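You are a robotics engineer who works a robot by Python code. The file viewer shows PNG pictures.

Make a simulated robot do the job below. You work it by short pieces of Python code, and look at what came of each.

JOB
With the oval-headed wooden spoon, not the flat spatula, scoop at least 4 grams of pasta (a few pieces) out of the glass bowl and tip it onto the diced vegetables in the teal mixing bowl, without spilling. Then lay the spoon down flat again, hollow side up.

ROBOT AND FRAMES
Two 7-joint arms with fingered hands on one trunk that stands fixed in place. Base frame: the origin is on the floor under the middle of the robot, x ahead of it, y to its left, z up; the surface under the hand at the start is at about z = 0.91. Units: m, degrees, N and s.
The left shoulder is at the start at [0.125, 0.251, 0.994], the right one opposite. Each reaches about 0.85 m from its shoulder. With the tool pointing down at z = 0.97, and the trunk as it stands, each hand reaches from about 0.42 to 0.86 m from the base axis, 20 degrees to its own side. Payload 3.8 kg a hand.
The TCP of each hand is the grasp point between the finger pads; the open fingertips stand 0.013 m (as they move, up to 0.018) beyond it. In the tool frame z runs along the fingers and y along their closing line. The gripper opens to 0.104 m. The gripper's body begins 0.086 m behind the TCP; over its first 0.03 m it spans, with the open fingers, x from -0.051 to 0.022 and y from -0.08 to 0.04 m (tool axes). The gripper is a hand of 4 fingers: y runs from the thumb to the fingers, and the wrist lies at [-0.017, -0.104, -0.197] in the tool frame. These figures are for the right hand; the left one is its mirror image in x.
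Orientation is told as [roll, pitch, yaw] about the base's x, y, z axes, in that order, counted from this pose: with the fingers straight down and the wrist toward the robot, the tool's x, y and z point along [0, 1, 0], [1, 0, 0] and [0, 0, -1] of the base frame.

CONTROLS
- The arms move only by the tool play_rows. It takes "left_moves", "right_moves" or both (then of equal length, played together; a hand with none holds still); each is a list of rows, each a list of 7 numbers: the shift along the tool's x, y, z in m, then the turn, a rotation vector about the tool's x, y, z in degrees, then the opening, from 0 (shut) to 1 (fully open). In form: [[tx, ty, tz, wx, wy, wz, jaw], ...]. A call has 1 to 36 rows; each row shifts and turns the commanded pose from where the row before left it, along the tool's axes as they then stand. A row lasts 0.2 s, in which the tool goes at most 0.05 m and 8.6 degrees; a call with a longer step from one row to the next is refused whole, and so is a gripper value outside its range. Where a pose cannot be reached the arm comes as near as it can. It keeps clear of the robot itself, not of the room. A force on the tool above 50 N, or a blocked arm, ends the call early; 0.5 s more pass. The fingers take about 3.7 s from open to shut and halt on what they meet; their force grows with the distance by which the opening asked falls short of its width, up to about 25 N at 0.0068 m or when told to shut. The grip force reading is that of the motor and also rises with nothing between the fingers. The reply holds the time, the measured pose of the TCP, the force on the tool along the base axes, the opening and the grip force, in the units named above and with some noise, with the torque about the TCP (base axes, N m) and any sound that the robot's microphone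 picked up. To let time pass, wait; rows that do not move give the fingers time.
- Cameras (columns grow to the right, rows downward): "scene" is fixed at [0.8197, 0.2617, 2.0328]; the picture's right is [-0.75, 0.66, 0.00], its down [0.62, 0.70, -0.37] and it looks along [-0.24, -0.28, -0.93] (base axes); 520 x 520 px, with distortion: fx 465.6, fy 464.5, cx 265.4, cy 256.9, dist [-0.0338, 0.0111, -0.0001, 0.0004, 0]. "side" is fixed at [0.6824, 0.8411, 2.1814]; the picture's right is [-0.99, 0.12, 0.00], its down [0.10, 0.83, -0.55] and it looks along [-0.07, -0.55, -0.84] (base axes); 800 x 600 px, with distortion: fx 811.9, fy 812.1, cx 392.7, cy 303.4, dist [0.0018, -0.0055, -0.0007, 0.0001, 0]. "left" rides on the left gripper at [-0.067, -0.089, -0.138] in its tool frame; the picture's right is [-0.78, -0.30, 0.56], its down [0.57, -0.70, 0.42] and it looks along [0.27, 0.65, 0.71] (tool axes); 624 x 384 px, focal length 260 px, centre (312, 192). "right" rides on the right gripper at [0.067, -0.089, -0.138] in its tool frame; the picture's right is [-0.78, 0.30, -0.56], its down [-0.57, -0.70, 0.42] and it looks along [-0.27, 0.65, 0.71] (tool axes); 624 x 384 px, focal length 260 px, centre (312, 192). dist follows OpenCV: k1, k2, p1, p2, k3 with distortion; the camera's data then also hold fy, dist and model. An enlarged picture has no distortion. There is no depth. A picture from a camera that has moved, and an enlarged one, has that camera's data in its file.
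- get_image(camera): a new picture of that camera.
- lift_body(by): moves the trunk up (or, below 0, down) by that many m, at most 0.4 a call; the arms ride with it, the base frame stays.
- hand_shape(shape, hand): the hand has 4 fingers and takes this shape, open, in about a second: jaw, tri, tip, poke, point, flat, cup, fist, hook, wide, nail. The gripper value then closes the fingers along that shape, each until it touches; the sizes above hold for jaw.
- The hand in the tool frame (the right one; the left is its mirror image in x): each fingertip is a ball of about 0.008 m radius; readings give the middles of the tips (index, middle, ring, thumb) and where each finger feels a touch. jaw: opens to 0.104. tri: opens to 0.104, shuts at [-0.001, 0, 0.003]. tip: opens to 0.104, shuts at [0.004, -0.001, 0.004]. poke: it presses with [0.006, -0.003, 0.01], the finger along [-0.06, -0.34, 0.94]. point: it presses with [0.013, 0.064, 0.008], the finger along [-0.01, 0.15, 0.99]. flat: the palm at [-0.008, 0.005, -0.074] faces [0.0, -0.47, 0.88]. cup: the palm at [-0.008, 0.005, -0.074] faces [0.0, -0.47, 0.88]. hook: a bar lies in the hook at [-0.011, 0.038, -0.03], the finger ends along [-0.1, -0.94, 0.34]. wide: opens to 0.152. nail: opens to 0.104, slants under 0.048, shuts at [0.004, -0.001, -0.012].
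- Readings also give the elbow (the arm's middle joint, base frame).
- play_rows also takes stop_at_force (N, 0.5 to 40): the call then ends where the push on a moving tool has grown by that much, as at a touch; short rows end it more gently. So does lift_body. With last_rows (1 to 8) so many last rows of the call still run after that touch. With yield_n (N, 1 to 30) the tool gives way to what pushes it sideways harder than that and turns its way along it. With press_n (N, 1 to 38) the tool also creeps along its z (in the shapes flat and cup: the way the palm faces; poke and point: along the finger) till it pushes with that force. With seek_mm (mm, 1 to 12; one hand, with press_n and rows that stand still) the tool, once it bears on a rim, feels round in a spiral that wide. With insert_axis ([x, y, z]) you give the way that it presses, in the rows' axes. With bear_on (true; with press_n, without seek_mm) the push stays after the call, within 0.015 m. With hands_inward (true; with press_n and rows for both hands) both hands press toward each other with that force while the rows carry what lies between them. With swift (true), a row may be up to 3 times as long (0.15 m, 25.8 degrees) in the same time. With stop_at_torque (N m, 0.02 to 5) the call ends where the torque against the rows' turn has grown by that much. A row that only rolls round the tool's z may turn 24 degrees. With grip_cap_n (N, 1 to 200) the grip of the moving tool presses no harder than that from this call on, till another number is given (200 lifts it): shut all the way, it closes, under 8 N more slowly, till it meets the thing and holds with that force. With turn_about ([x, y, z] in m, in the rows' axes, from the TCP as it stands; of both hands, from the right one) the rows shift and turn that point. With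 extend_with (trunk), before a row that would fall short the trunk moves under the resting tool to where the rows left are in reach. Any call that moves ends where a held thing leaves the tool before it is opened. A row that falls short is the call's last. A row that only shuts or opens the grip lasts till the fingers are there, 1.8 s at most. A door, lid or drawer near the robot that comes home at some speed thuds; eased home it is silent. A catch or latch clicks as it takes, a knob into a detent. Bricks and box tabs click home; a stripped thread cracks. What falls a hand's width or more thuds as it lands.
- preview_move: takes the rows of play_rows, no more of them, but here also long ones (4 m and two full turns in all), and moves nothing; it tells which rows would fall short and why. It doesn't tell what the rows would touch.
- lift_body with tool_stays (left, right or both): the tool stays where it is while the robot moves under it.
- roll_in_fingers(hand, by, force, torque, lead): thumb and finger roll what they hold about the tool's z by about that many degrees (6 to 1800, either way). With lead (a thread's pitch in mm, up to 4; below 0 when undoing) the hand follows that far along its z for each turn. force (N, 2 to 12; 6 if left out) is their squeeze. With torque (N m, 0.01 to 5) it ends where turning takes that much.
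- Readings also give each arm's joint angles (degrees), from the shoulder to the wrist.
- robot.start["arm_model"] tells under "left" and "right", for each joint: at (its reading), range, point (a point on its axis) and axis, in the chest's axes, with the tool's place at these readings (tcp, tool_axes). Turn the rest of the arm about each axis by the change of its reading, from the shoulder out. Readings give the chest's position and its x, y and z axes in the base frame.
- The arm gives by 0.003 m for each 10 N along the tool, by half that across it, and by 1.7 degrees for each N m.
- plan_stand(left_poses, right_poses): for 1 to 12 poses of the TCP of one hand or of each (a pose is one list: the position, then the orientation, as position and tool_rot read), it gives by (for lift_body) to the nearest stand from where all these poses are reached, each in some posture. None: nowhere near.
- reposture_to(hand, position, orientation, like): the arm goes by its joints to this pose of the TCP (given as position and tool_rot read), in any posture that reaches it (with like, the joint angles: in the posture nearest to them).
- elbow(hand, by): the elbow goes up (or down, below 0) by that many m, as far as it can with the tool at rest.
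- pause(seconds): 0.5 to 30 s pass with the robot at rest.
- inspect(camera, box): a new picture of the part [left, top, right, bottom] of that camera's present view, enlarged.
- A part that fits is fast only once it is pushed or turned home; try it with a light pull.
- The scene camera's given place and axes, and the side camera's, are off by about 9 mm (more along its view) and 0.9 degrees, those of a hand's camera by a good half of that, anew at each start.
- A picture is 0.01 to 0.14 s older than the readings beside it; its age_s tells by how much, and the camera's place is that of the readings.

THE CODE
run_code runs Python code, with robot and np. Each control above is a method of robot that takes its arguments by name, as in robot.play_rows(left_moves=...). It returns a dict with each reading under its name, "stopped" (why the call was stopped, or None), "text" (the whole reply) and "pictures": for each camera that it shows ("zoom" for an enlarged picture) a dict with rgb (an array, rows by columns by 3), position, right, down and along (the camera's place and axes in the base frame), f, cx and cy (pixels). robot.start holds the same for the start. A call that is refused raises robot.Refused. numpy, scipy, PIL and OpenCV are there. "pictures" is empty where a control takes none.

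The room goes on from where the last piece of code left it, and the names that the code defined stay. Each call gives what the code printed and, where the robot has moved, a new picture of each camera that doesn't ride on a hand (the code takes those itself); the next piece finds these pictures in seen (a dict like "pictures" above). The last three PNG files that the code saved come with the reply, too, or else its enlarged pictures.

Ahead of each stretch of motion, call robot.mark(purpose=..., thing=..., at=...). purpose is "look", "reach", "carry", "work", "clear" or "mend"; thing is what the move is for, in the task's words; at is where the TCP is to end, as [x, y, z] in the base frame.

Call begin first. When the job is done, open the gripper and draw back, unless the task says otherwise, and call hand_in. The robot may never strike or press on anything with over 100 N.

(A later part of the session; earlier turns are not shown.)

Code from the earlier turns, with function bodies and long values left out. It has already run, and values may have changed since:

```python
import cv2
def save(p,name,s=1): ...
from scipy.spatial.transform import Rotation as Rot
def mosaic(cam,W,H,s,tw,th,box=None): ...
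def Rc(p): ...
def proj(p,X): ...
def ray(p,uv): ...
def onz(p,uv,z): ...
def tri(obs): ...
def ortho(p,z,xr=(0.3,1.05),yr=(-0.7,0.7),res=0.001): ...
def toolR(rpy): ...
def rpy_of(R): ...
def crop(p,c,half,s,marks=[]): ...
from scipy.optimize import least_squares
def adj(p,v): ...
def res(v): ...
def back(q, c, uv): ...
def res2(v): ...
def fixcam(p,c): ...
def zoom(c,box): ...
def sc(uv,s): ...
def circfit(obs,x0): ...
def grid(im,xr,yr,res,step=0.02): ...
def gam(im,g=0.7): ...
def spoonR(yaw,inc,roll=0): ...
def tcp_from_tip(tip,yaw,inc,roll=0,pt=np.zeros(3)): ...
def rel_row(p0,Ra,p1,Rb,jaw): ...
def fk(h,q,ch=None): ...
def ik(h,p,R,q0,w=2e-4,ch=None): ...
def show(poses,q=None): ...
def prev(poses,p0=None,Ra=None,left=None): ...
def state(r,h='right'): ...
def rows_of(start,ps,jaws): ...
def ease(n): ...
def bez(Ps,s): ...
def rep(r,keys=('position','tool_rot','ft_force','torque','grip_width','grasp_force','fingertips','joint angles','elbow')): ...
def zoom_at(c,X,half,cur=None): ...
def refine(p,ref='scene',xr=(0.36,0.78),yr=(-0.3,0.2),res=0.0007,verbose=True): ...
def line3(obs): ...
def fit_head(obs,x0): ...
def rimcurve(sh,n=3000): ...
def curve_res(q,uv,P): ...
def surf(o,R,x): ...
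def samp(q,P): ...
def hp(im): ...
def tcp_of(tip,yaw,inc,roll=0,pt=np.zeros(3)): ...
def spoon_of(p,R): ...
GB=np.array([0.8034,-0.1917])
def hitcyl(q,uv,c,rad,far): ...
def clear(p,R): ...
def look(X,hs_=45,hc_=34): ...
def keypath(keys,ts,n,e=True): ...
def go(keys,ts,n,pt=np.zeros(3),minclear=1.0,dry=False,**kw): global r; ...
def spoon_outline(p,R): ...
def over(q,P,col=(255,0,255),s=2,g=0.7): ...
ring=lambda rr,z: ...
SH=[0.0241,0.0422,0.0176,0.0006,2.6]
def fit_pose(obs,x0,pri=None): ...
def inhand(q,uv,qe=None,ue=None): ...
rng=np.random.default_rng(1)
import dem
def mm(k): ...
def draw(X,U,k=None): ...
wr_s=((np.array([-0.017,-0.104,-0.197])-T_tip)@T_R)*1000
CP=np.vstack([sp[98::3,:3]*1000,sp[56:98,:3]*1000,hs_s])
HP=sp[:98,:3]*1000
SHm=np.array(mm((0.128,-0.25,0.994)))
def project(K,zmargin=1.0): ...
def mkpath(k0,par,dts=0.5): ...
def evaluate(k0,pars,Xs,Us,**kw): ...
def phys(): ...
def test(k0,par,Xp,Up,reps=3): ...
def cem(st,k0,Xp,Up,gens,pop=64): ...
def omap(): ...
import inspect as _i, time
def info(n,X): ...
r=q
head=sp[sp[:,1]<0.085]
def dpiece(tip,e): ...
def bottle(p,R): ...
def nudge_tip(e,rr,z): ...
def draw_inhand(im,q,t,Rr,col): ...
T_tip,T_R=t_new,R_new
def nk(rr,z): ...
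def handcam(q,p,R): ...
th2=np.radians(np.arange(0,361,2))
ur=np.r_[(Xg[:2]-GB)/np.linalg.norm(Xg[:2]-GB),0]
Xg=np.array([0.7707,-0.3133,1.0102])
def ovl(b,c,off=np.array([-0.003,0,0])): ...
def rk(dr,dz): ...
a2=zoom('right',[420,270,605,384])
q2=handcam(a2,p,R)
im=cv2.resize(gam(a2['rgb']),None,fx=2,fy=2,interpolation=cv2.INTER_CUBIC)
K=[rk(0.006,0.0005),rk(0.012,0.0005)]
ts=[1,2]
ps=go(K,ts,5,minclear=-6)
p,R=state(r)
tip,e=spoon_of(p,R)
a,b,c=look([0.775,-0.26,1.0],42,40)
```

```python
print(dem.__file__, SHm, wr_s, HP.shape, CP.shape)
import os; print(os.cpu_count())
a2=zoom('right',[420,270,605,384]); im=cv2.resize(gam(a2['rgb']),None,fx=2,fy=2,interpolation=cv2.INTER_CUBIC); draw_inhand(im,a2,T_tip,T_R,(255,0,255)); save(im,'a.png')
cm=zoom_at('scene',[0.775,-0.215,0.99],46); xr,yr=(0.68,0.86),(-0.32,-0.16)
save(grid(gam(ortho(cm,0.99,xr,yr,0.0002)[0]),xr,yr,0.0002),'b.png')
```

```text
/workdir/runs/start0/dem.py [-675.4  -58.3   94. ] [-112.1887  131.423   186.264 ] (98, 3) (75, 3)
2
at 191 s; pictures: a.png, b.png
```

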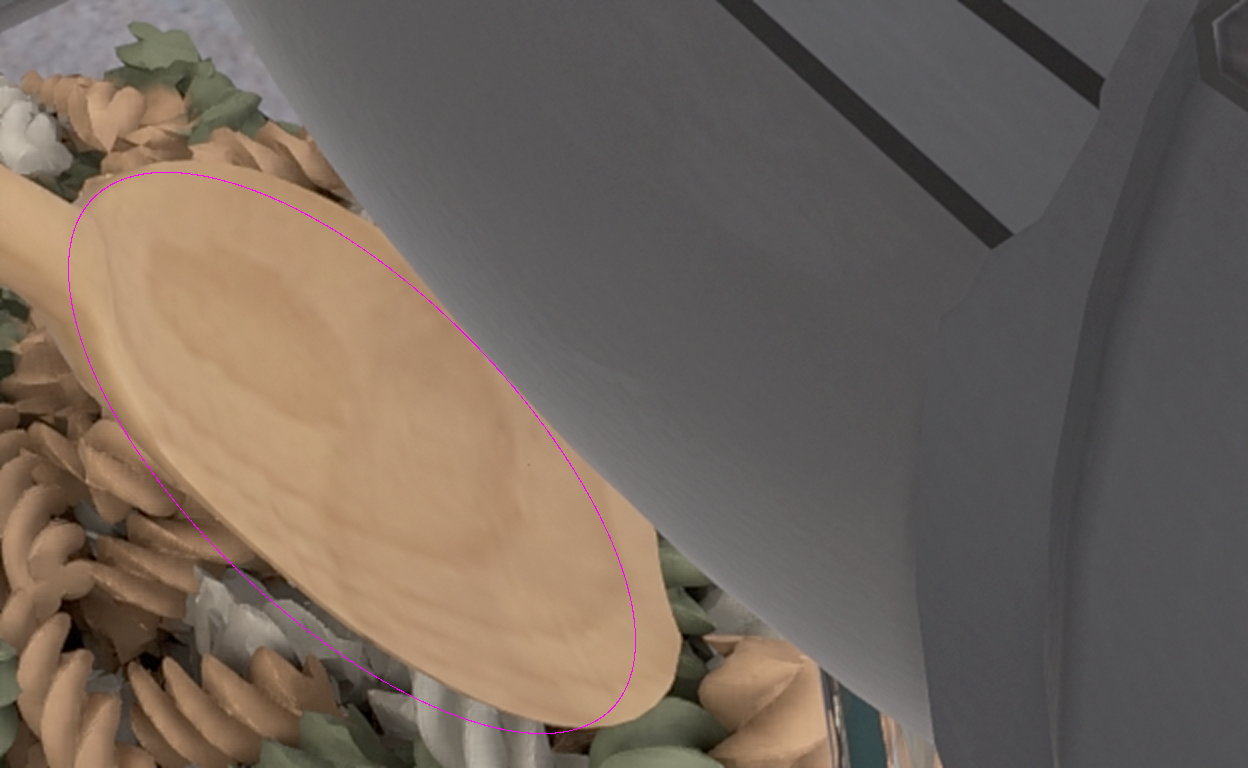

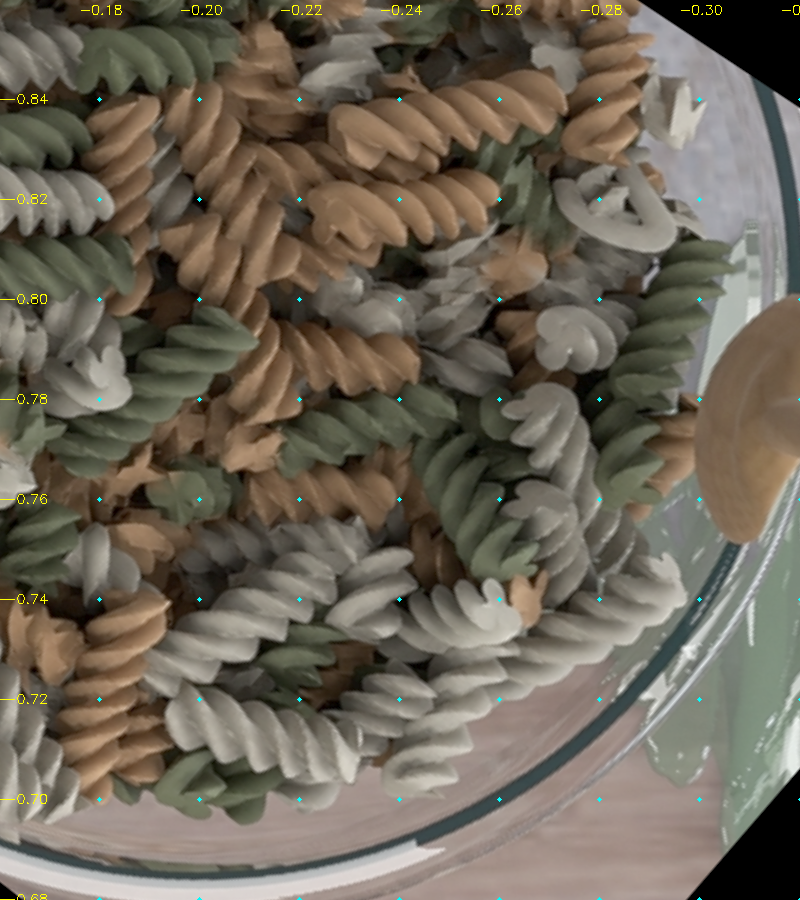

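```python
uv=sc([(120,172),(180,160),(250,171),(320,198),(378,229),(655,530),(660,578),(681,640),(672,690),(640,717),(598,727),(540,720),(470,696),(400,658),(330,612),(260,556),(195,493),(150,440),(120,385)],2)
t_new,R_new=inhand(a2,uv,a,sc((322,316),2)); print(T_tip,t_new,Rot.from_matrix(R_new@T_R.T).as_rotvec(degrees=True))
T_tip,T_R=t_new,R_new; p,R=state(r); print(spoon_of(p,R))
wr_s=(np.array([-0.017,-0.104,-0.197])-T_tip)@T_R*1000; print(wr_s)
src=_i.getsource(dem)
src=src.replace("RAD=F(6.0); HL=F(15.0)","RAD=F(5.6); HL=F(1.0)")
src=src.replace("def sim(X,U,traj,T,mu=0.7,mus=0.7,roll=0.1,th=2.0):","LEN=None\ndef sim(X,U,traj,T,mu=0.7,mus=0.7,roll=0.1,th=2.0,ls=0.8):")
src=src.replace("W,N,_=X.shape; M=W*N","W,N,_=X.shape; M=W*N; H=np.tile(np.maximum(LEN*ls/2-RAD,2.0),W).astype(F); II=(45+H*H*0.42).astype(F)")
src=src.replace("s=np.clip((b*f-c-F(0.015)*c)/(F(1.03)-b*b),-HL,HL); t=np.clip(b*s+f,-HL,HL); s=np.clip(b*t-c,-HL,HL)","hi,hj=H[i],H[j]; s=np.clip((b*f-c-F(0.015)*c)/(F(1.03)-b*b),-hi,hi); t=np.clip(b*s+f,-hj,hj); s=np.clip(b*t-c,-hi,hi)")
src=src.replace("a=tk(u,i)*s;","a=tk(u,i)*(s*H[i]);")
src=src.replace("r-120,p[2]-104.5","r-118,p[2]-105.5").replace("0.447","0.40").replace("0.894","0.917")
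src=src.replace("(Tq/140+u*dot(Tq,u)*(1/45-1/140))","(Tq/II+u*dot(Tq,u)*(1/45-1/II))")
import types
dem_old=dem; dem=types.ModuleType('dem2'); exec(src,dem.__dict__); dem_src=src
PC=[(833,-227,841,-273,1),(815,-223,821,-260,1),(829,-278,855,-285,0),(810,-283,826,-283,0),(772,-287,812,-298,1),(752,-288,780,-299,1),(743,-283,782,-267,1),(785,-270,800,-282,1),(772,-268,797,-268,0),(768,-262,784,-258,0),(743,-265,775,-245,1),(740,-274,764,-268,0),(723,-256,745,-292,1),(738,-267,752,-243,0),(734,-238,738,-263,1),(704,-243,730,-255,1),(718,-226,722,-248,0),(733,-228,748,-240,0),(727,-190,748,-228,0),(717,-194,708,-232,1),(705,-190,704,-215,0),(702,-178,740,-187,1),(703,-188,725,-188,0),(728,-135,699,-165,1),(730,-150,700,-173,0),(748,-110,724,-124,0),(716,-135,740,-127,0),(740,-182,756,-178,0),(743,-160,758,-174,0),(768,-173,795,-208,0),(778,-180,800,-175,0),(776,-210,803,-212,0),(790,-217,785,-245,0),(803,-198,820,-214,1),(815,-214,842,-197,1),(805,-213,812,-237,0),(828,-212,826,-245,0),(798,-185,840,-185,0),(803,-151,808,-187,1),(821,-154,819,-182,1),(830,-153,834,-178,0),(847,-177,850,-207,0),(813,-197,834,-195,0),(780,-260,793,-246,0),(755,-286,780,-286,1),(755,-260,772,-274,0),(703,-218,715,-232,0)]
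PC=np.array(PC,float); A_=PC[:,:2]-GB*1000; B_=PC[:,2:4]-GB*1000
dem.LEN=np.clip(np.linalg.norm(B_-A_,axis=1)*1.05,22,45); C0=(A_+B_)/2; U0=np.c_[(B_-A_)/np.linalg.norm(B_-A_,axis=1)[:,None],np.zeros(len(PC))]
print(len(PC),dem.LEN.mean())
def settle(W,ls):
    X=np.repeat(np.c_[C0,dem.bed(C0[:,0],C0[:,1])[0]+7+PC[:,4]*12][None],W,0); X=X+rng.normal(size=X.shape)*[1,1,1.2]
    U=U0+rng.normal(size=X.shape)*0.12; U/=np.linalg.norm(U,axis=2,keepdims=True)
    fr=[lambda t:np.tile([0,0,300.,0,0,0],(len(t),1))]*W
    for it in range(25): X,U,_=dem.sim(X,U,fr,0.004,mu=0.1,ls=ls)
    for it in range(6): X,U,s_=dem.sim(X,U,fr,0.03 if it<5 else 0.25,mu=0.9,roll=0.35,ls=ls)
    return X,U
t0=time.time(); pools={ls:settle(12,ls) for ls in (0.7,0.85,1.0)}; print(time.time()-t0)
save(np.hstack([draw(pools[l][0][:1],pools[l][1][:1]*dem.LEN[:,None]/45) for l in pools]),'a.png')
print([pools[l][0][...,2].max(1).round(0) for l in pools])
```

```text
in-hand change [-2.0039 -3.1885 -1.594   1.0328] 3.4136164880387887
[-0.1777 -0.0025 -0.0255] [-0.1766 -0.002  -0.0306] [ 1.177  -1.6651  0.0261]
(array([ 0.7814, -0.2949,  1.0142]), array([ 0.5931, 70.3076, 13.6812]))
[-115.7369  128.0844  183.7304]
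47 30.990886951030166
1.5573344230651855
[array([101., 100.,  98.,  99.,  96.,  94.,  98., 102.,  98.,  99.,  99.,  98.], dtype=float32), array([ 99., 102.,  99., 101.,  99., 105.,  98.,  98., 100.,  99., 100.,  99.], dtype=float32), array([105., 102., 100., 101.,  99., 102., 101., 101., 102., 102., 103., 103.], dtype=float32)]
at 191 s; pictures: a.png
```

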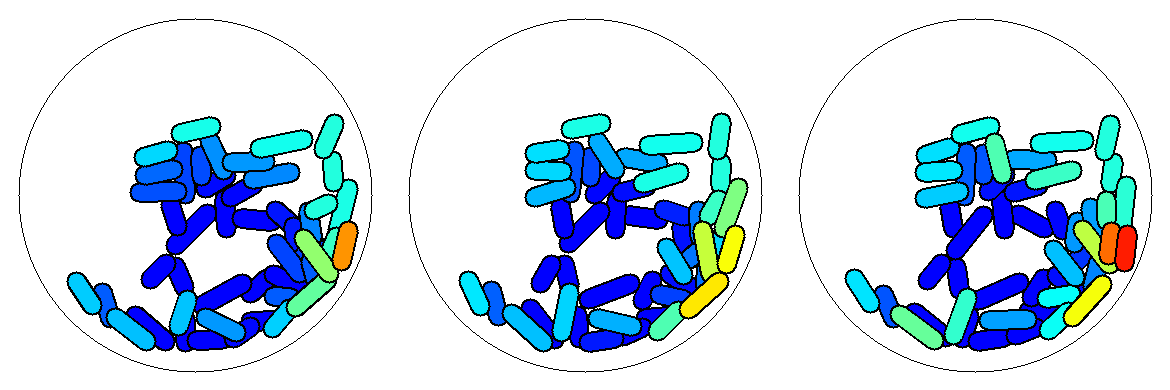

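```python
for n,ub,uc in [('7',(585,455),(505,535)),('12',(688,440),(597,478)),('15',(805,460),(712,440)),('13',(757,330),(575,335)),('8',(518,440),(432,560)),('w2',(765,548),(722,543)),('16',(995,475),(892,362)),('gs',(680,338),(520,392)),('11',(650,560),(590,598)),('22',(833,745),(920,695))]:
    X,er=tri([(b,sc(ub,1.5)),(c,sc(uc,2))]); print(n,er[0],X.round(3),end='; ')
print()
def phys(): return dict(mu=rng.uniform(0.55,1.0),mus=rng.uniform(0.6,1.0),roll=rng.uniform(0.2,0.45),th=rng.uniform(1.6,2.4))
def tipstroke(ang,yaw,r0=45,r1=97,roll=0,inc0=28,inc1=12):
    # straight push along the spoon's axis, ending at the wall at bearing ang
    d=np.array([np.sin(np.radians(yaw)),-np.cos(np.radians(yaw))]); E_=np.array([np.cos(np.radians(ang)),np.sin(np.radians(ang))])*r1; L=r1-r0
    return [(*(E_-d*(L+12)),105,yaw,inc0+8,roll),(*(E_-d*L),78,yaw,inc0,roll),(*(E_-d*L*0.6),78,yaw,inc0-5,roll),(*(E_-d*L*0.25),78,yaw,inc1+4,roll),(*E_,84,yaw,inc1,roll),(*(E_+d*2),97,yaw,6,roll),(*(E_-d*8),115,yaw,2,roll*0.7)]
cands={'t105':tipstroke(-105,-8),'t115':tipstroke(-115,-15,roll=5),'t125':tipstroke(-125,-22,roll=8),'t135':tipstroke(-135,-28,roll=8),'t125y0':tipstroke(-125,0,roll=5,r0=30),'t115y10':tipstroke(-115,10,r0=20),
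'side':[(33,-36,109,6,21,25),(29,-60,83,4,22,43),(-11,-63,76,-10,17,56),(-44,-53,74,-5,14,34),(-65,-49,87,-9,11,10),(-54,-49,103,1,6,4),(-45,-45,118,1,2,2)]}
def testall(cands,n=6):
    out={k:[] for k in cands}
    for ls in pools:
        keys=list(cands); ps_=[mkpath(cands[k][0],np.array(cands[k][1:],float)) for k in keys]
        i=np.tile(np.arange(n),len(keys)); tr=[dem.path(K,td) for K,td,_ in ps_ for _ in range(n)]
        X,U,s_=dem.sim(pools[ls][0][i],pools[ls][1][i],tr,ps_[0][1][-1]+0.3,ls=ls,**phys())
        n_=((X[...,2]>132)&(X[...,2]<200)).sum(1); rk=((np.hypot(X[...,0],X[...,1])>111)&(X[...,2]>108)&(X[...,2]<132)).sum(1)
        for j,k in enumerate(keys): sl=slice(j*n,j*n+n); out[k].append((float(n_[sl].mean().round(1)),int(s_[sl].sum()),int(rk[sl].sum())))
    for j,k in enumerate(keys): print(k,out[k],'pen %.2f'%ps_[j][2])
t0=time.time(); testall(cands); print(time.time()-t0)
```

```text
7 0.6 [ 0.779 -0.265  0.996]; 12 0.4 [ 0.76  -0.26   1.003]; 15 0.2 [ 0.74  -0.253  1.003]; 13 0.3 [ 0.746 -0.287  1.001]; 8 0.1 [ 0.792 -0.27   0.996]; w2 0.5 [ 0.749 -0.239  0.995]; 16 0.2 [ 0.706 -0.243  1.005]; gs 0.1 [ 0.761 -0.282  1.006]; 11 1.4 [ 0.772 -0.255  0.977]; 22 0.3 [ 0.74  -0.191  0.995]; 
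t105 [(1.2, 1, 0), (1.5, 1, 1), (1.3, 0, 1)] pen 1.24
t115 [(1.0, 0, 1), (1.8, 0, 1), (2.0, 1, 1)] pen 2.13
t125 [(1.2, 0, 0), (2.2, 0, 0), (1.3, 1, 1)] pen 3.62
t135 [(0.2, 0, 0), (0.2, 1, 0), (0.5, 0, 1)] pen 5.02
t125y0 [(1.8, 0, 0), (0.7, 1, 0), (1.8, 0, 1)] pen 1.35
t115y10 [(0.8, 0, 0), (1.7, 0, 0), (1.2, 1, 2)] pen 1.18
side [(1.2, 0, 0), (2.2, 0, 0), (1.7, 0, 0)] pen 0.30
27.2316415309906
at 191 s; pictures: none, as the robot has not moved
```

```python
def mk2(par):
    P_=np.array(par,float).reshape(-1,6).copy(); P_[0,2]=max(P_[0,2],106)
    k0=project(P_[:1].copy(),zmargin=26)[0][0]
    return mkpath(k0,P_[1:],dts=0.45)
def ev2(pars,idx,ls,ph_):
    ps_=[mk2(p_) for p_ in pars]
    X,U,s_=dem.sim(pools[ls][0][idx],pools[ls][1][idx],[dem.path(K,td) for K,td,_ in ps_],ps_[0][1][-1]+0.25,ls=ls,**ph_)
    on=(X[...,2]>132)&(X[...,2]<200); rr=np.hypot(X[...,0],X[...,1])
    rk=((rr>111)&(X[...,2]>108)&(X[...,2]<132)).sum(1); soft=(np.clip(rr-104,0,10)*(X[...,2]>102)*(X[...,2]<132)).sum(1)/8
    return (on*np.sqrt(dem.LEN/33)).sum(1),s_.sum(1),rk,soft,np.array([p_[2] for p_ in ps_]),X,U
def cem2(st,gens,pop=64):
    for g in range(gens):
        ls=list(pools)[len(st['h'])%3]; pars=st['m']+st['s']*rng.normal(size=(pop,len(st['m']))); i=rng.choice(rng.choice(12,4),pop)
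        n_,s_,rk,soft,pen,X,U=ev2(pars,i,ls,phys()); scv=np.minimum(n_,6)-6*s_-2.5*rk-pen-soft
        for j in np.unique(i): scv[i==j]-=np.median(scv[i==j])
        el=np.argsort(-scv)[:16]; st['s']=0.85*st['s']+0.15*np.sqrt(((pars[el]-st['m'])**2).mean(0)); st['m']=0.3*st['m']+0.7*pars[el].mean(0); st['h'].append((round(float(n_.mean()),1),int(s_.sum())))
sg=np.tile([8,8,4,7,5,9.],7)
ST={k:dict(m=np.array(cands[k],float).ravel(),s=sg.copy(),h=[]) for k in('t115','side')}
import multiprocessing as mp, pickle
def worker(name,st,gens,seed):
    global rng
    rng=np.random.default_rng(seed)
    for g in range(gens):
        cem2(st,1); pickle.dump(st,open('cem_%s.pk'%name,'wb'))
def runpar(gens):
    pr=[mp.get_context('fork').Process(target=worker,args=(k,ST[k],gens,int(rng.integers(1e9)))) for k in ST]
    for p_ in pr: p_.start()
    for p_ in pr: p_.join()
    for k in ST: ST[k]=pickle.load(open('cem_%s.pk'%k,'rb')); print(k,ST[k]['h'][-gens:])
t0=time.time(); runpar(7); print(time.time()-t0)
```

```text
t115 [(1.6, 2), (1.8, 5), (1.7, 7), (1.0, 1), (1.6, 3), (1.7, 8), (1.0, 1)]
side [(1.1, 2), (1.8, 2), (1.7, 2), (1.4, 1), (1.9, 2), (1.9, 2), (1.8, 0)]
70.25286340713501
at 191 s; pictures: none, as the robot has not moved
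```

```python
t0=time.time(); runpar(21); print(time.time()-t0)
for k in ST: print(k,ST[k]['m'].reshape(-1,6).round(0).astype(int).tolist())
```

```text
t115 [(1.7, 3), (1.5, 8), (1.3, 5), (1.0, 1), (1.6, 1), (0.8, 1), (1.5, 6), (1.6, 3), (0.9, 0), (1.5, 10), (1.3, 3), (0.9, 0), (1.2, 5), (1.5, 6), (0.8, 0), (1.3, 2), (1.6, 0), (1.1, 5), (1.3, 2), (1.7, 7), (1.2, 4)]
side [(2.2, 3), (2.3, 4), (1.6, 0), (2.2, 2), (2.1, 0), (2.1, 1), (2.1, 2), (2.7, 5), (2.5, 1), (2.8, 4), (3.3, 2), (1.9, 0), (3.0, 3), (3.1, 3), (2.1, 3), (3.6, 4), (3.4, 2), (2.4, 2), (3.1, 16), (3.9, 4), (2.1, 2)]
221.63454246520996
t115 [[-28, -22, 106, -27, 39, 14], [-32, -40, 78, -13, 29, 13], [-32, -54, 80, -17, 21, 16], [-32, -73, 75, -12, 17, 14], [-31, -89, 86, -12, 15, 16], [-50, -80, 92, -13, 6, 22], [-45, -81, 116, 0, 4, 11]]
side [[52, -24, 107, 15, 23, 39], [26, -58, 83, -6, 13, 51], [-11, -84, 82, -11, 17, 52], [-45, -62, 69, -6, 15, 35], [-69, -56, 86, 0, 12, 14], [-60, -46, 104, 7, 6, 4], [-40, -53, 114, 4, 8, 12]]
at 191 s; pictures: none, as the robot has not moved
```

```python
del ST['t115']
ST['side2']=dict(m=np.array([[30,-70,108,5,22,50],[18,-86,83,0,16,58],[-15,-92,80,-8,16,58],[-45,-78,76,-8,15,45],[-68,-62,80,-6,13,22],[-78,-48,96,-3,8,4],[-66,-42,114,0,4,2]],float).ravel(),s=sg*0.8,h=[])
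t0=time.time(); runpar(24); print(time.time()-t0)
for k in ST: print(k,ST[k]['m'].reshape(-1,6).round(0).astype(int).tolist())
```

```text
side [(3.5, 4), (3.6, 4), (3.0, 1), (4.0, 6), (4.0, 2), (3.5, 1), (3.1, 4), (3.5, 2), (2.9, 3), (4.1, 3), (3.2, 0), (2.5, 1), (3.7, 3), (4.0, 5), (3.4, 5), (4.6, 3), (3.5, 10), (4.2, 4), (4.6, 2), (3.6, 4), (3.5, 2), (4.5, 2), (3.6, 5), (2.7, 4)]
side2 [(3.9, 0), (3.7, 14), (4.1, 8), (3.5, 0), (3.5, 6), (3.8, 3), (3.6, 2), (3.6, 1), (4.0, 4), (3.9, 0), (3.6, 3), (3.9, 9), (3.3, 1), (4.0, 10), (3.8, 5), (3.6, 0), (4.2, 4), (4.7, 6), (3.1, 0), (4.5, 3), (3.8, 3), (3.5, 1), (4.2, 2), (4.2, 4)]
238.10218000411987
side [[66, -28, 96, 14, 27, 36], [28, -51, 80, 5, 11, 51], [-3, -88, 89, -12, 14, 45], [-48, -69, 74, -8, 11, 50], [-68, -56, 84, 4, 12, 17], [-61, -47, 100, 4, 1, 0], [-43, -53, 111, 4, 2, 9]]
side2 [[33, -79, 104, 3, 15, 48], [25, -93, 85, -2, 11, 64], [-12, -94, 80, -9, 13, 61], [-46, -79, 76, -19, 13, 36], [-71, -50, 73, -4, 11, 21], [-70, -49, 94, -3, 8, 1], [-65, -42, 116, 2, 5, 1]]
at 191 s; pictures: none, as the robot has not moved
```

```python
def test2(cs,n=12):
    out={k:[] for k in cs}
    for ls,ph_ in [(0.7,dict(mu=0.9,mus=0.9,roll=0.38,th=2.2)),(0.85,dict(mu=0.65,mus=0.75,roll=0.3,th=1.8)),(1.0,dict(mu=0.9,mus=0.95,roll=0.35,th=2.2))]:
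        n_,s_,rk,soft,pen,X,U=ev2([cs[k] for k in cs for _ in range(n)],np.tile(np.arange(n),len(cs)),ls,ph_)
        for j,k in enumerate(cs): sl=slice(j*n,j*n+n); out[k].append((float(n_[sl].mean().round(1)),int(s_[sl].sum()),int(rk[sl].sum())))
    for j,k in enumerate(cs): print(k,out[k],'pen %.2f'%pen[j*n])
def unmm(k): return np.r_[k[0]/1000+GB[0]+0.002,k[1]/1000+GB[1],k[2]/1000+0.9,k[3:]]
def armcheck(Ks,every=4):
    q=np.array(r['right_joint angles']); t_,e_=spoon_of(*state(r)); k0=np.r_[t_,e_]
    for s in np.linspace(0,1,12)[1:]: k=k0+(Ks[0]-k0)*s; q=ik('right',*tcp_of(k[:3],*k[3:]),q)[0]
    for i,k in enumerate(Ks):
        pr=tcp_of(k[:3],*k[3:]); q,ep,er=ik('right',*pr,q)
        if i%every==0: J=fk('right',q)[2]; print(np.round(mm(k)).astype(int),'tcp',pr[0].round(3),'el',J[3].round(3),'wr',J[5].round(3),'err %.1f'%ep,clear(*pr)[[0,2]],q.round(0).astype(int))
cs={'side':ST['side']['m'],'side2':ST['side2']['m'],
'A':[[36,-80,106,4,17,45],[26,-91,85,0,13,52],[-12,-94,80,-8,13,52],[-46,-79,76,-14,13,38],[-70,-53,74,-6,12,20],[-72,-48,94,-3,8,3],[-62,-42,114,0,4,1]],
'B':[[36,-80,106,4,17,38],[26,-91,85,0,13,42],[-12,-94,80,-6,13,42],[-46,-79,76,-10,13,34],[-70,-53,74,-6,12,18],[-72,-48,94,-3,8,3],[-62,-42,114,0,4,1]],
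'C':[[58,-60,106,10,19,45],[44,-75,85,4,13,52],[-5,-93,80,-8,13,52],[-46,-77,76,-13,13,40],[-70,-53,74,-5,12,20],[-70,-48,94,-2,8,3],[-60,-42,114,0,4,1]],
'D':[[36,-80,106,4,17,45],[26,-91,85,0,13,52],[-12,-94,80,-8,13,52],[-44,-80,76,-12,13,36],[-60,-65,76,-8,12,14],[-62,-60,94,-5,8,0],[-56,-52,114,0,4,0]]}
test2(cs)
K_,td,_=mk2(cs['A']); armcheck([unmm(k) for k in K_],6)
```

```text
side [(4.7, 0, 0), (4.3, 0, 0), (4.6, 0, 1)] pen 0.37
side2 [(4.6, 0, 0), (4.3, 0, 0), (4.9, 1, 3)] pen 0.31
A [(4.6, 1, 0), (4.0, 0, 2), (4.7, 0, 2)] pen 0.28
B [(3.5, 0, 0), (3.6, 0, 0), (4.4, 2, 5)] pen 0.26
C [(4.4, 0, 2), (4.5, 2, 1), (4.2, 2, 3)] pen 0.31
D [(3.0, 0, 0), (3.0, 0, 0), (3.8, 0, 1)] pen 0.27
[ 38 -80 123   4  17  45] tcp [ 0.829 -0.1    1.073] el [ 0.417 -0.382  1.031] wr [ 0.623 -0.178  1.106] err 0.0 [30.  46.7] [112  29 -79  79  23 -40  87]
[ 28 -91 101   0  13  52] tcp [ 0.831 -0.107  1.038] el [ 0.42  -0.381  0.993] wr [ 0.615 -0.162  1.05 ] err 0.0 [17.1  3.1] [105  29 -78  83   2 -47  96]
[-10 -94  96  -8  13  52] tcp [ 0.818 -0.112  1.034] el [ 0.423 -0.374  0.99 ] wr [ 0.596 -0.137  1.046] err 0.0 [19.7 11.2] [104  27 -78  87  -1 -60  97]
[-44 -79  89 -14  13  38] tcp [ 0.801 -0.101  1.027] el [ 0.429 -0.357  1.011] wr [ 0.587 -0.116  1.089] err 0.0 [17.4  7.7] [108  24 -76  86  17 -70  89]
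[-68 -53  87  -6  13  20] tcp [ 0.752 -0.071  1.026] el [ 0.425 -0.364  1.029] wr [ 0.574 -0.133  1.145] err 0.0 [5.6 2.1] [111  25 -70  87  44 -71  75]
[-70 -48  94  -3  13   3] tcp [ 0.741 -0.065  1.031] el [ 0.43  -0.336  1.052] wr [ 0.612 -0.146  1.195] err 0.0 [7.8 2.8] [115  20 -65  71  65 -77  58]
[-60 -42 114   0   5   1] tcp [ 0.741 -0.055  1.029] el [ 0.434 -0.307  1.068] wr [ 0.624 -0.123  1.207] err 0.0 [8.6 1.8] [118  15 -67  63  66 -80  50]
[-60 -42 140   0  -2   0] tcp [ 0.741 -0.055  1.032] el [ 0.433 -0.282  1.084] wr [ 0.627 -0.099  1.219] err 0.0 [15.3  8. ] [121  10 -70  57  66 -84  46]
at 191 s; pictures: none, as the robot has not moved
```

```python
cs={'side':ST['side']['m'],
'E':[[50,-48,106,8,22,40],[30,-60,80,2,12,48],[-5,-86,85,-9,13,48],[-46,-71,74,-8,12,45],[-68,-56,82,0,12,17],[-63,-48,99,3,4,1],[-48,-48,112,4,2,2]],
'F':[[45,-55,106,5,22,40],[28,-68,80,0,12,48],[-10,-90,85,-9,13,50],[-46,-76,74,-12,12,42],[-68,-54,78,-3,12,19],[-66,-48,96,0,6,1],[-54,-45,114,2,3,1]],
'G':[[45,-55,106,5,22,40],[28,-68,80,0,12,48],[-10,-90,85,-9,13,50],[-44,-74,74,-10,12,45],[-64,-54,78,-2,12,17],[-62,-47,96,1,6,-2],[-50,-45,114,2,3,0]],
'H':[[20,-80,106,-2,22,42],[2,-90,80,-6,12,50],[-22,-90,80,-10,13,52],[-48,-75,74,-12,12,44],[-68,-54,78,-3,12,19],[-66,-48,96,0,6,1],[-54,-45,114,2,3,1]],
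'I':[[45,-45,106,8,22,40],[28,-60,80,4,12,48],[-10,-78,85,-2,13,50],[-44,-66,74,-3,12,46],[-70,-48,80,2,12,19],[-68,-44,97,4,6,1],[-54,-42,114,4,3,1]]}
test2(cs)
K_,td,_=mk2(cs['F']); armcheck([unmm(k) for k in K_],6)
X,U=pools[0.85][0][:2],pools[0.85][1][:2]; ims=[]
f_=dem.path(K_,td)
for t0_,t1_ in[(0,0.9),(0.9,1.35),(1.35,1.8),(1.8,2.7)]:
    X,U,_=dem.sim(X,U,[lambda t:f_(t+t0_)]*2,t1_-t0_,ls=0.85,mu=0.85,mus=0.9,roll=0.35,th=2.1); ims.append(draw(X[:1],U[:1]*dem.LEN[:,None]/50,f_(t1_)))
save(np.hstack(ims),'a.png')
```

```text
side [(4.7, 0, 0), (4.3, 0, 0), (4.6, 0, 1)] pen 0.37
E [(4.1, 0, 0), (3.9, 0, 1), (4.1, 2, 0)] pen 0.30
F [(3.9, 0, 0), (3.8, 0, 0), (4.6, 0, 1)] pen 0.30
G [(3.0, 0, 0), (2.7, 0, 1), (3.6, 0, 0)] pen 0.30
H [(3.7, 1, 0), (2.9, 0, 0), (4.1, 0, 1)] pen 0.26
I [(3.9, 0, 0), (2.9, 0, 0), (3.7, 0, 1)] pen 0.29
[ 47 -55 121   5  22  40] tcp [ 0.835 -0.08   1.085] el [ 0.422 -0.363  1.048] wr [ 0.636 -0.171  1.13 ] err 0.0 [41.1 54.9] [116  25 -80  72  36 -38  83]
[ 30 -68  97   0  12  48] tcp [ 0.833 -0.084  1.032] el [ 0.426 -0.364  1.008] wr [ 0.619 -0.142  1.06 ] err 0.0 [18.   2.6] [108  26 -81  80   9 -47  93]
[ -8 -90  95  -9  13  50] tcp [ 0.823 -0.109  1.033] el [ 0.426 -0.367  1.001] wr [ 0.601 -0.131  1.052] err 0.0 [23.7 12.2] [107  26 -80  85   3 -60  97]
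[-44 -76  91 -12  13  42] tcp [ 0.795 -0.096  1.028] el [ 0.426 -0.364  1.012] wr [ 0.578 -0.115  1.076] err 0.0 [17.8  3.3] [109  26 -79  90  13 -69  93]
[-66 -54  87  -3  13  19] tcp [ 0.745 -0.071  1.026] el [ 0.419 -0.375  1.038] wr [ 0.573 -0.143  1.148] err 0.0 [5.  1.7] [113  27 -72  88  49 -68  74]
[-64 -48  96   0  12   1] tcp [ 0.737 -0.064  1.032] el [ 0.428 -0.336  1.063] wr [ 0.62  -0.152  1.2  ] err 0.0 [8.  2.1] [117  20 -68  68  71 -75  54]
[-52 -45 114   2   5   1] tcp [ 0.743 -0.058  1.029] el [ 0.431 -0.312  1.074] wr [ 0.628 -0.13   1.206] err 0.0 [8.7 2.3] [119  16 -70  62  71 -77  48]
[-52 -45 140   2  -2   0] tcp [ 0.743 -0.058  1.032] el [ 0.43  -0.287  1.09 ] wr [ 0.631 -0.106  1.219] err 0.0 [15.2  8.6] [122  11 -73  57  70 -81  44]
at 191 s; pictures: a.png
```

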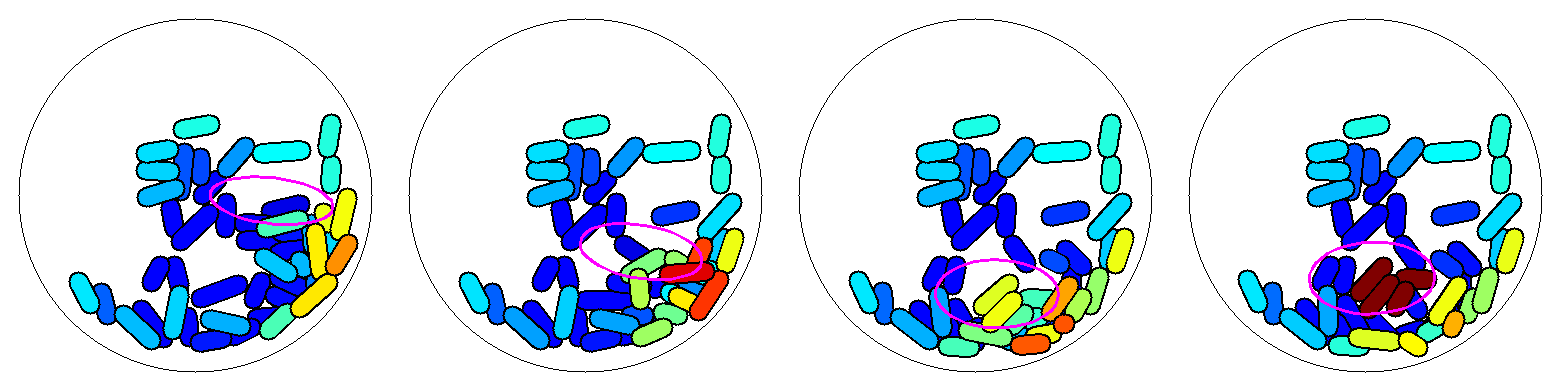

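```python
SW=[[64,-48,106,10,24,38],[40,-58,80,5,12,48],[-5,-87,86,-10,13,48],[-47,-72,74,-9,12,46],[-68,-55,82,1,12,18],[-64,-48,98,3,5,1],[-50,-48,113,4,2,2]]
test2({'SW':SW})
K_,td,_=mk2(SW); K_[:,4]+=0.8; KW=[unmm(k) for k in K_]
sel=list(range(0,16,1))
keys=[(0.825,-0.268,1.024,5,48,25)]+[KW[i] for i in sel]; ts=[0.45]+[0.85+td[i]*1.5 for i in sel]
ps=go(keys,ts,28,dry=True); print(min(bottle(*x) for x in ps), np.round(K_[15]))
robot.mark(purpose='work',thing='pasta in the glass bowl',at=[float(x) for x in ps[-1][0]])
ps=go(keys,ts,28,minclear=2)
p,R=state(r); tip,e=spoon_of(p,R); Rs=spoonR(*e)
a,b,c=look([0.76,-0.235,1.0],42,40)
```

```text
SW [(4.9, 0, 0), (3.4, 0, 0), (3.9, 3, 4)] pen 0.32
clear [ 17.7 158.8   4.5 145.6]
rows 28 max step 0.0282 m 7.20 deg
every row is in reach
NOT RUN
79.79700038770166 [-28. -81.  92. -10.  14.  47.]
clear [ 17.7 158.8   4.5 145.6]
rows 28 max step 0.0282 m 7.20 deg
every row is in reach
stopped None clock 197.3
clock: 197.3
right_position: [0.8052, -0.1014, 1.0322]
right_tool_rot: [29.0, -49.7, -23.5]
right_ft_force: [1.4, 0.1, 1.4]
right_torque: [-0.17, -0.03, 0.17]
right_grip_width: 0.0038
right_grasp_force: 19.9
right_shape: jaw
right_fingertips: [[0.0079, 0.0086, 0.0039], [-0.0113, 0.0119, 0.0043], [-0.0308, 0.0131, 0.0001], [-0.0017, -0.0121, 0.0033]]
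right_touch: [[0.0072, 0.0045, 0.0034], [-0.0121, 0.006, 0.0037], [-0.0311, 0.0079, 0.0011], [0.0, -0.0074, 0.0033]]
right_joint angles: [106.2, 27.4, -77.6, 91.0, 5.3, -64.9, 95.0]
right_elbow: [0.4247, -0.3724, 1.0015]
right joints allow a turn about the tool's z of: [120.0, -150.0]
trunk travel left (down, up): [-0.149, 0.607]
chest position: [0.1107, 0.0015, 0.9973]
(array([ 0.7776, -0.2741,  0.9926]), array([-9.1152, 13.6022, 47.9091]))
at 198 s; pictures: scene, side, a.png, b.png, c.png
```

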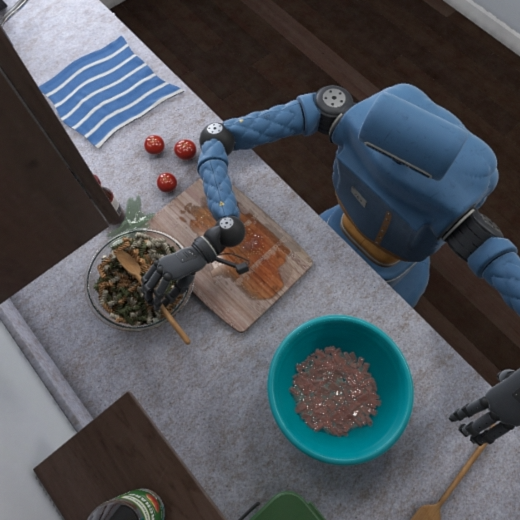

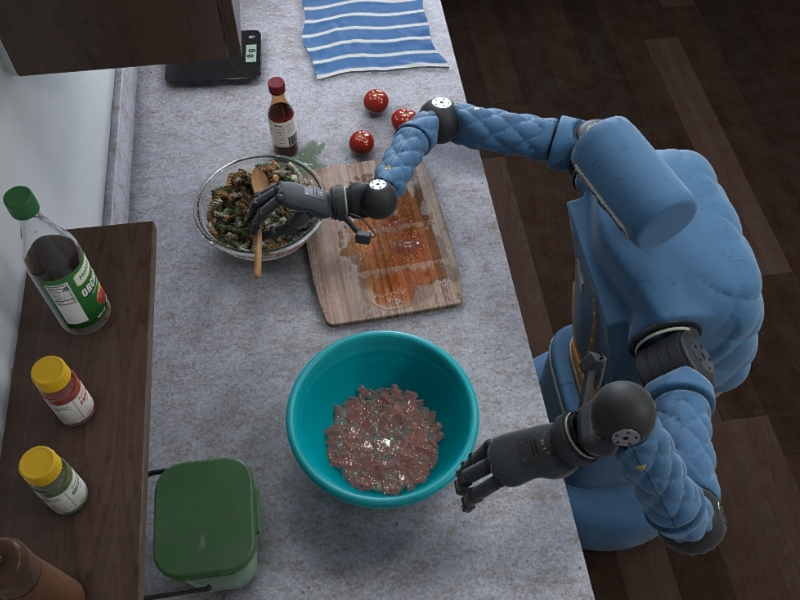

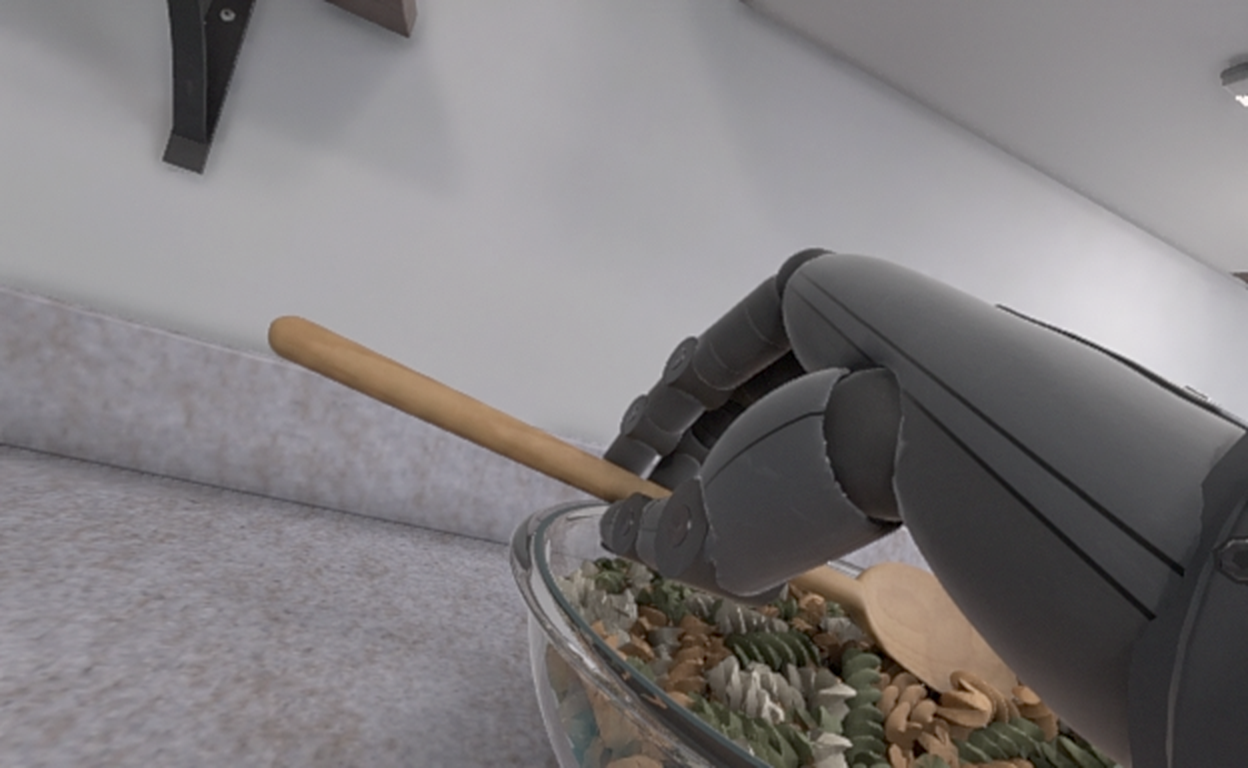

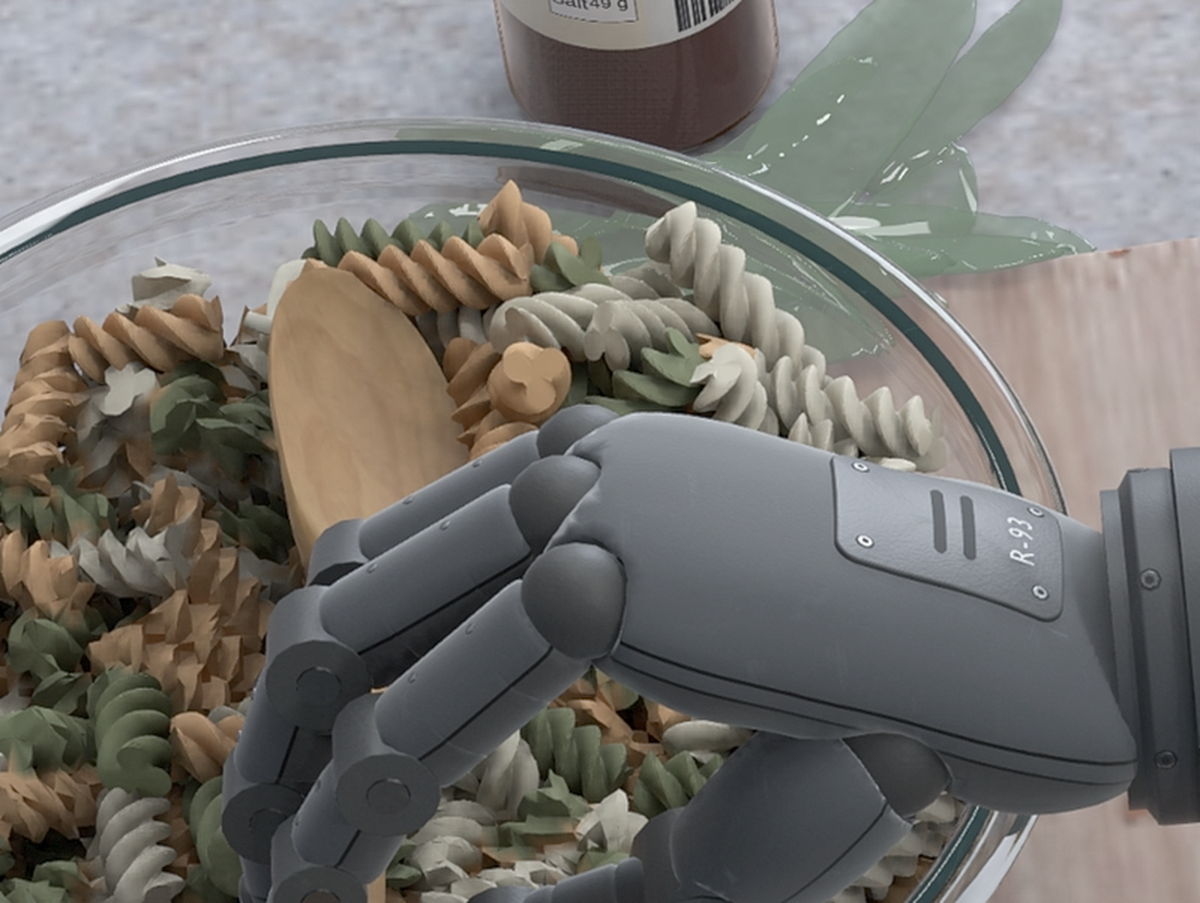

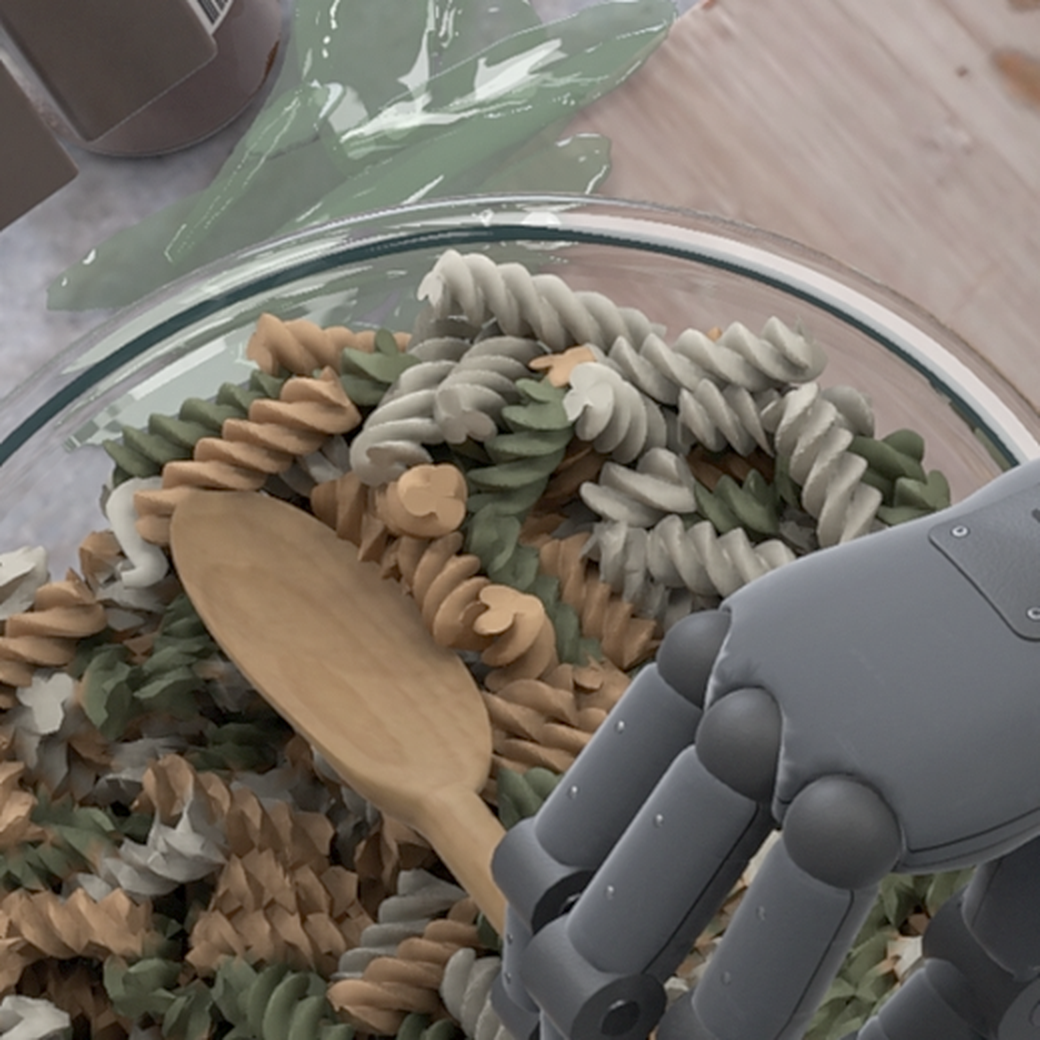

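```python
def fit_world(obs,x0,prior=(0.03,0.03,0.03,10,10,10),grip=None):
    def f(x):
        Rr=spoonR(*x[3:]); P=x[:3]+(rimcurve(SH)+[0,0.0405,0])@Rr.T
        out=[curve_res(q,np.array(uv,float),P)/0.0005 for q,uv in obs]+[(x-x0)/prior]
        if grip is not None: out.append((x[:3]+Rr@((np.array([0,0,0.0015])-T_tip)@T_R)-grip)/0.0015)
        return np.concatenate(out)
    s=least_squares(f,x0,x_scale=[.001]*3+[1]*3); return s.x,np.abs(s.fun).max()
obs=[(c,sc([(171,530),(180,500),(215,490),(270,496),(330,530),(385,578),(465,668),(490,730),(182,575),(220,645),(290,725),(350,782)],2)),
     (b,sc([(272,330),(290,285),(320,267),(360,282),(405,320),(440,378),(270,400),(280,470),(300,550)],1.5)),
     (dict(handcam(a,p,R),position=handcam(a,p,R)['position']-[0.002,0,0]),sc([(890,562),(925,570),(862,600),(880,645),(915,677)],2))]
xs,er=fit_world(obs,np.r_[tip+[0.025,0,0.005],e+[8,0,0]],grip=p+R@[0,0,0.0015]-[0.002,0,0]); print(xs,er)
P=xs[:3]+head[:,:3]@spoonR(*xs[3:]).T; print('lowest',P[P[:,2].argmin()]-[0,0,0.002])
P=tip+head[:,:3]@Rs.T; print('model lowest',P[P[:,2].argmin()]-[0,0,0.002])
```

```text
[ 0.7997 -0.2772  1.003  -2.689  10.5732 47.3507] 8.225801273338055
lowest [ 0.7879 -0.2538  0.988 ]
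model lowest [ 0.7688 -0.2489  0.9788]
at 198 s; pictures: none, as the robot has not moved
```

```python
k1=np.r_[tip,e]+0.85*(xs+[0.002,0,0,0,0,0]-np.r_[tip,e]); print(k1,tcp_of(k1[:3],*k1[3:])[0])
robot.mark(purpose='work',thing='pasta in the glass bowl',at=[float(x) for x in tcp_of(k1[:3],*k1[3:])[0]])
ps=go([k1],[1],4,minclear=2)
p,R=state(r); tip,e=spoon_of(p,R); Rs=spoonR(*e)
a,b,c=look([0.775,-0.24,1.0],34,32); ovl(b,c,np.array([-0.002,0,0]))
```

```text
[ 0.7981 -0.2767  1.0014 -3.6529 11.0276 47.4345] [ 0.8091 -0.1006  1.0331]
clear [ 22.6 176.8   5.3 150. ]
rows 4 max step 0.0013 m 1.83 deg
every row is in reach
stopped None clock 199.6
clock: 199.6
right_position: [0.8099, -0.0997, 1.0333]
right_tool_rot: [25.2, -49.4, -15.2]
right_ft_force: [0.4, 1.5, -1.2]
right_torque: [-0.04, -0.04, 0.04]
right_grip_width: 0.004
right_grasp_force: 20.2
right_shape: jaw
right_fingertips: [[0.0084, 0.0105, 0.003], [-0.0111, 0.0115, 0.0044], [-0.0296, 0.0111, -0.0003], [0.0011, -0.0127, 0.0031]]
right_touch: [[0.0083, 0.0041, 0.004], [-0.0113, 0.0046, 0.0031], [-0.029, 0.0047, -0.001], [0.0012, -0.0069, 0.0031]]
right_joint angles: [106.9, 29.3, -77.6, 89.9, 9.4, -57.0, 90.7]
right_elbow: [0.4213, -0.3826, 1.002]
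right joints allow a turn about the tool's z of: [120.0, -130.0]
trunk travel left (down, up): [-0.149, 0.607]
chest position: [0.1107, 0.0015, 0.9973]
(array([ 0.7981, -0.2756,  1.0009]), array([-3.8927, 11.2654, 47.0486]))
at 201 s; pictures: scene, side, a.png, b.png, c.png
```

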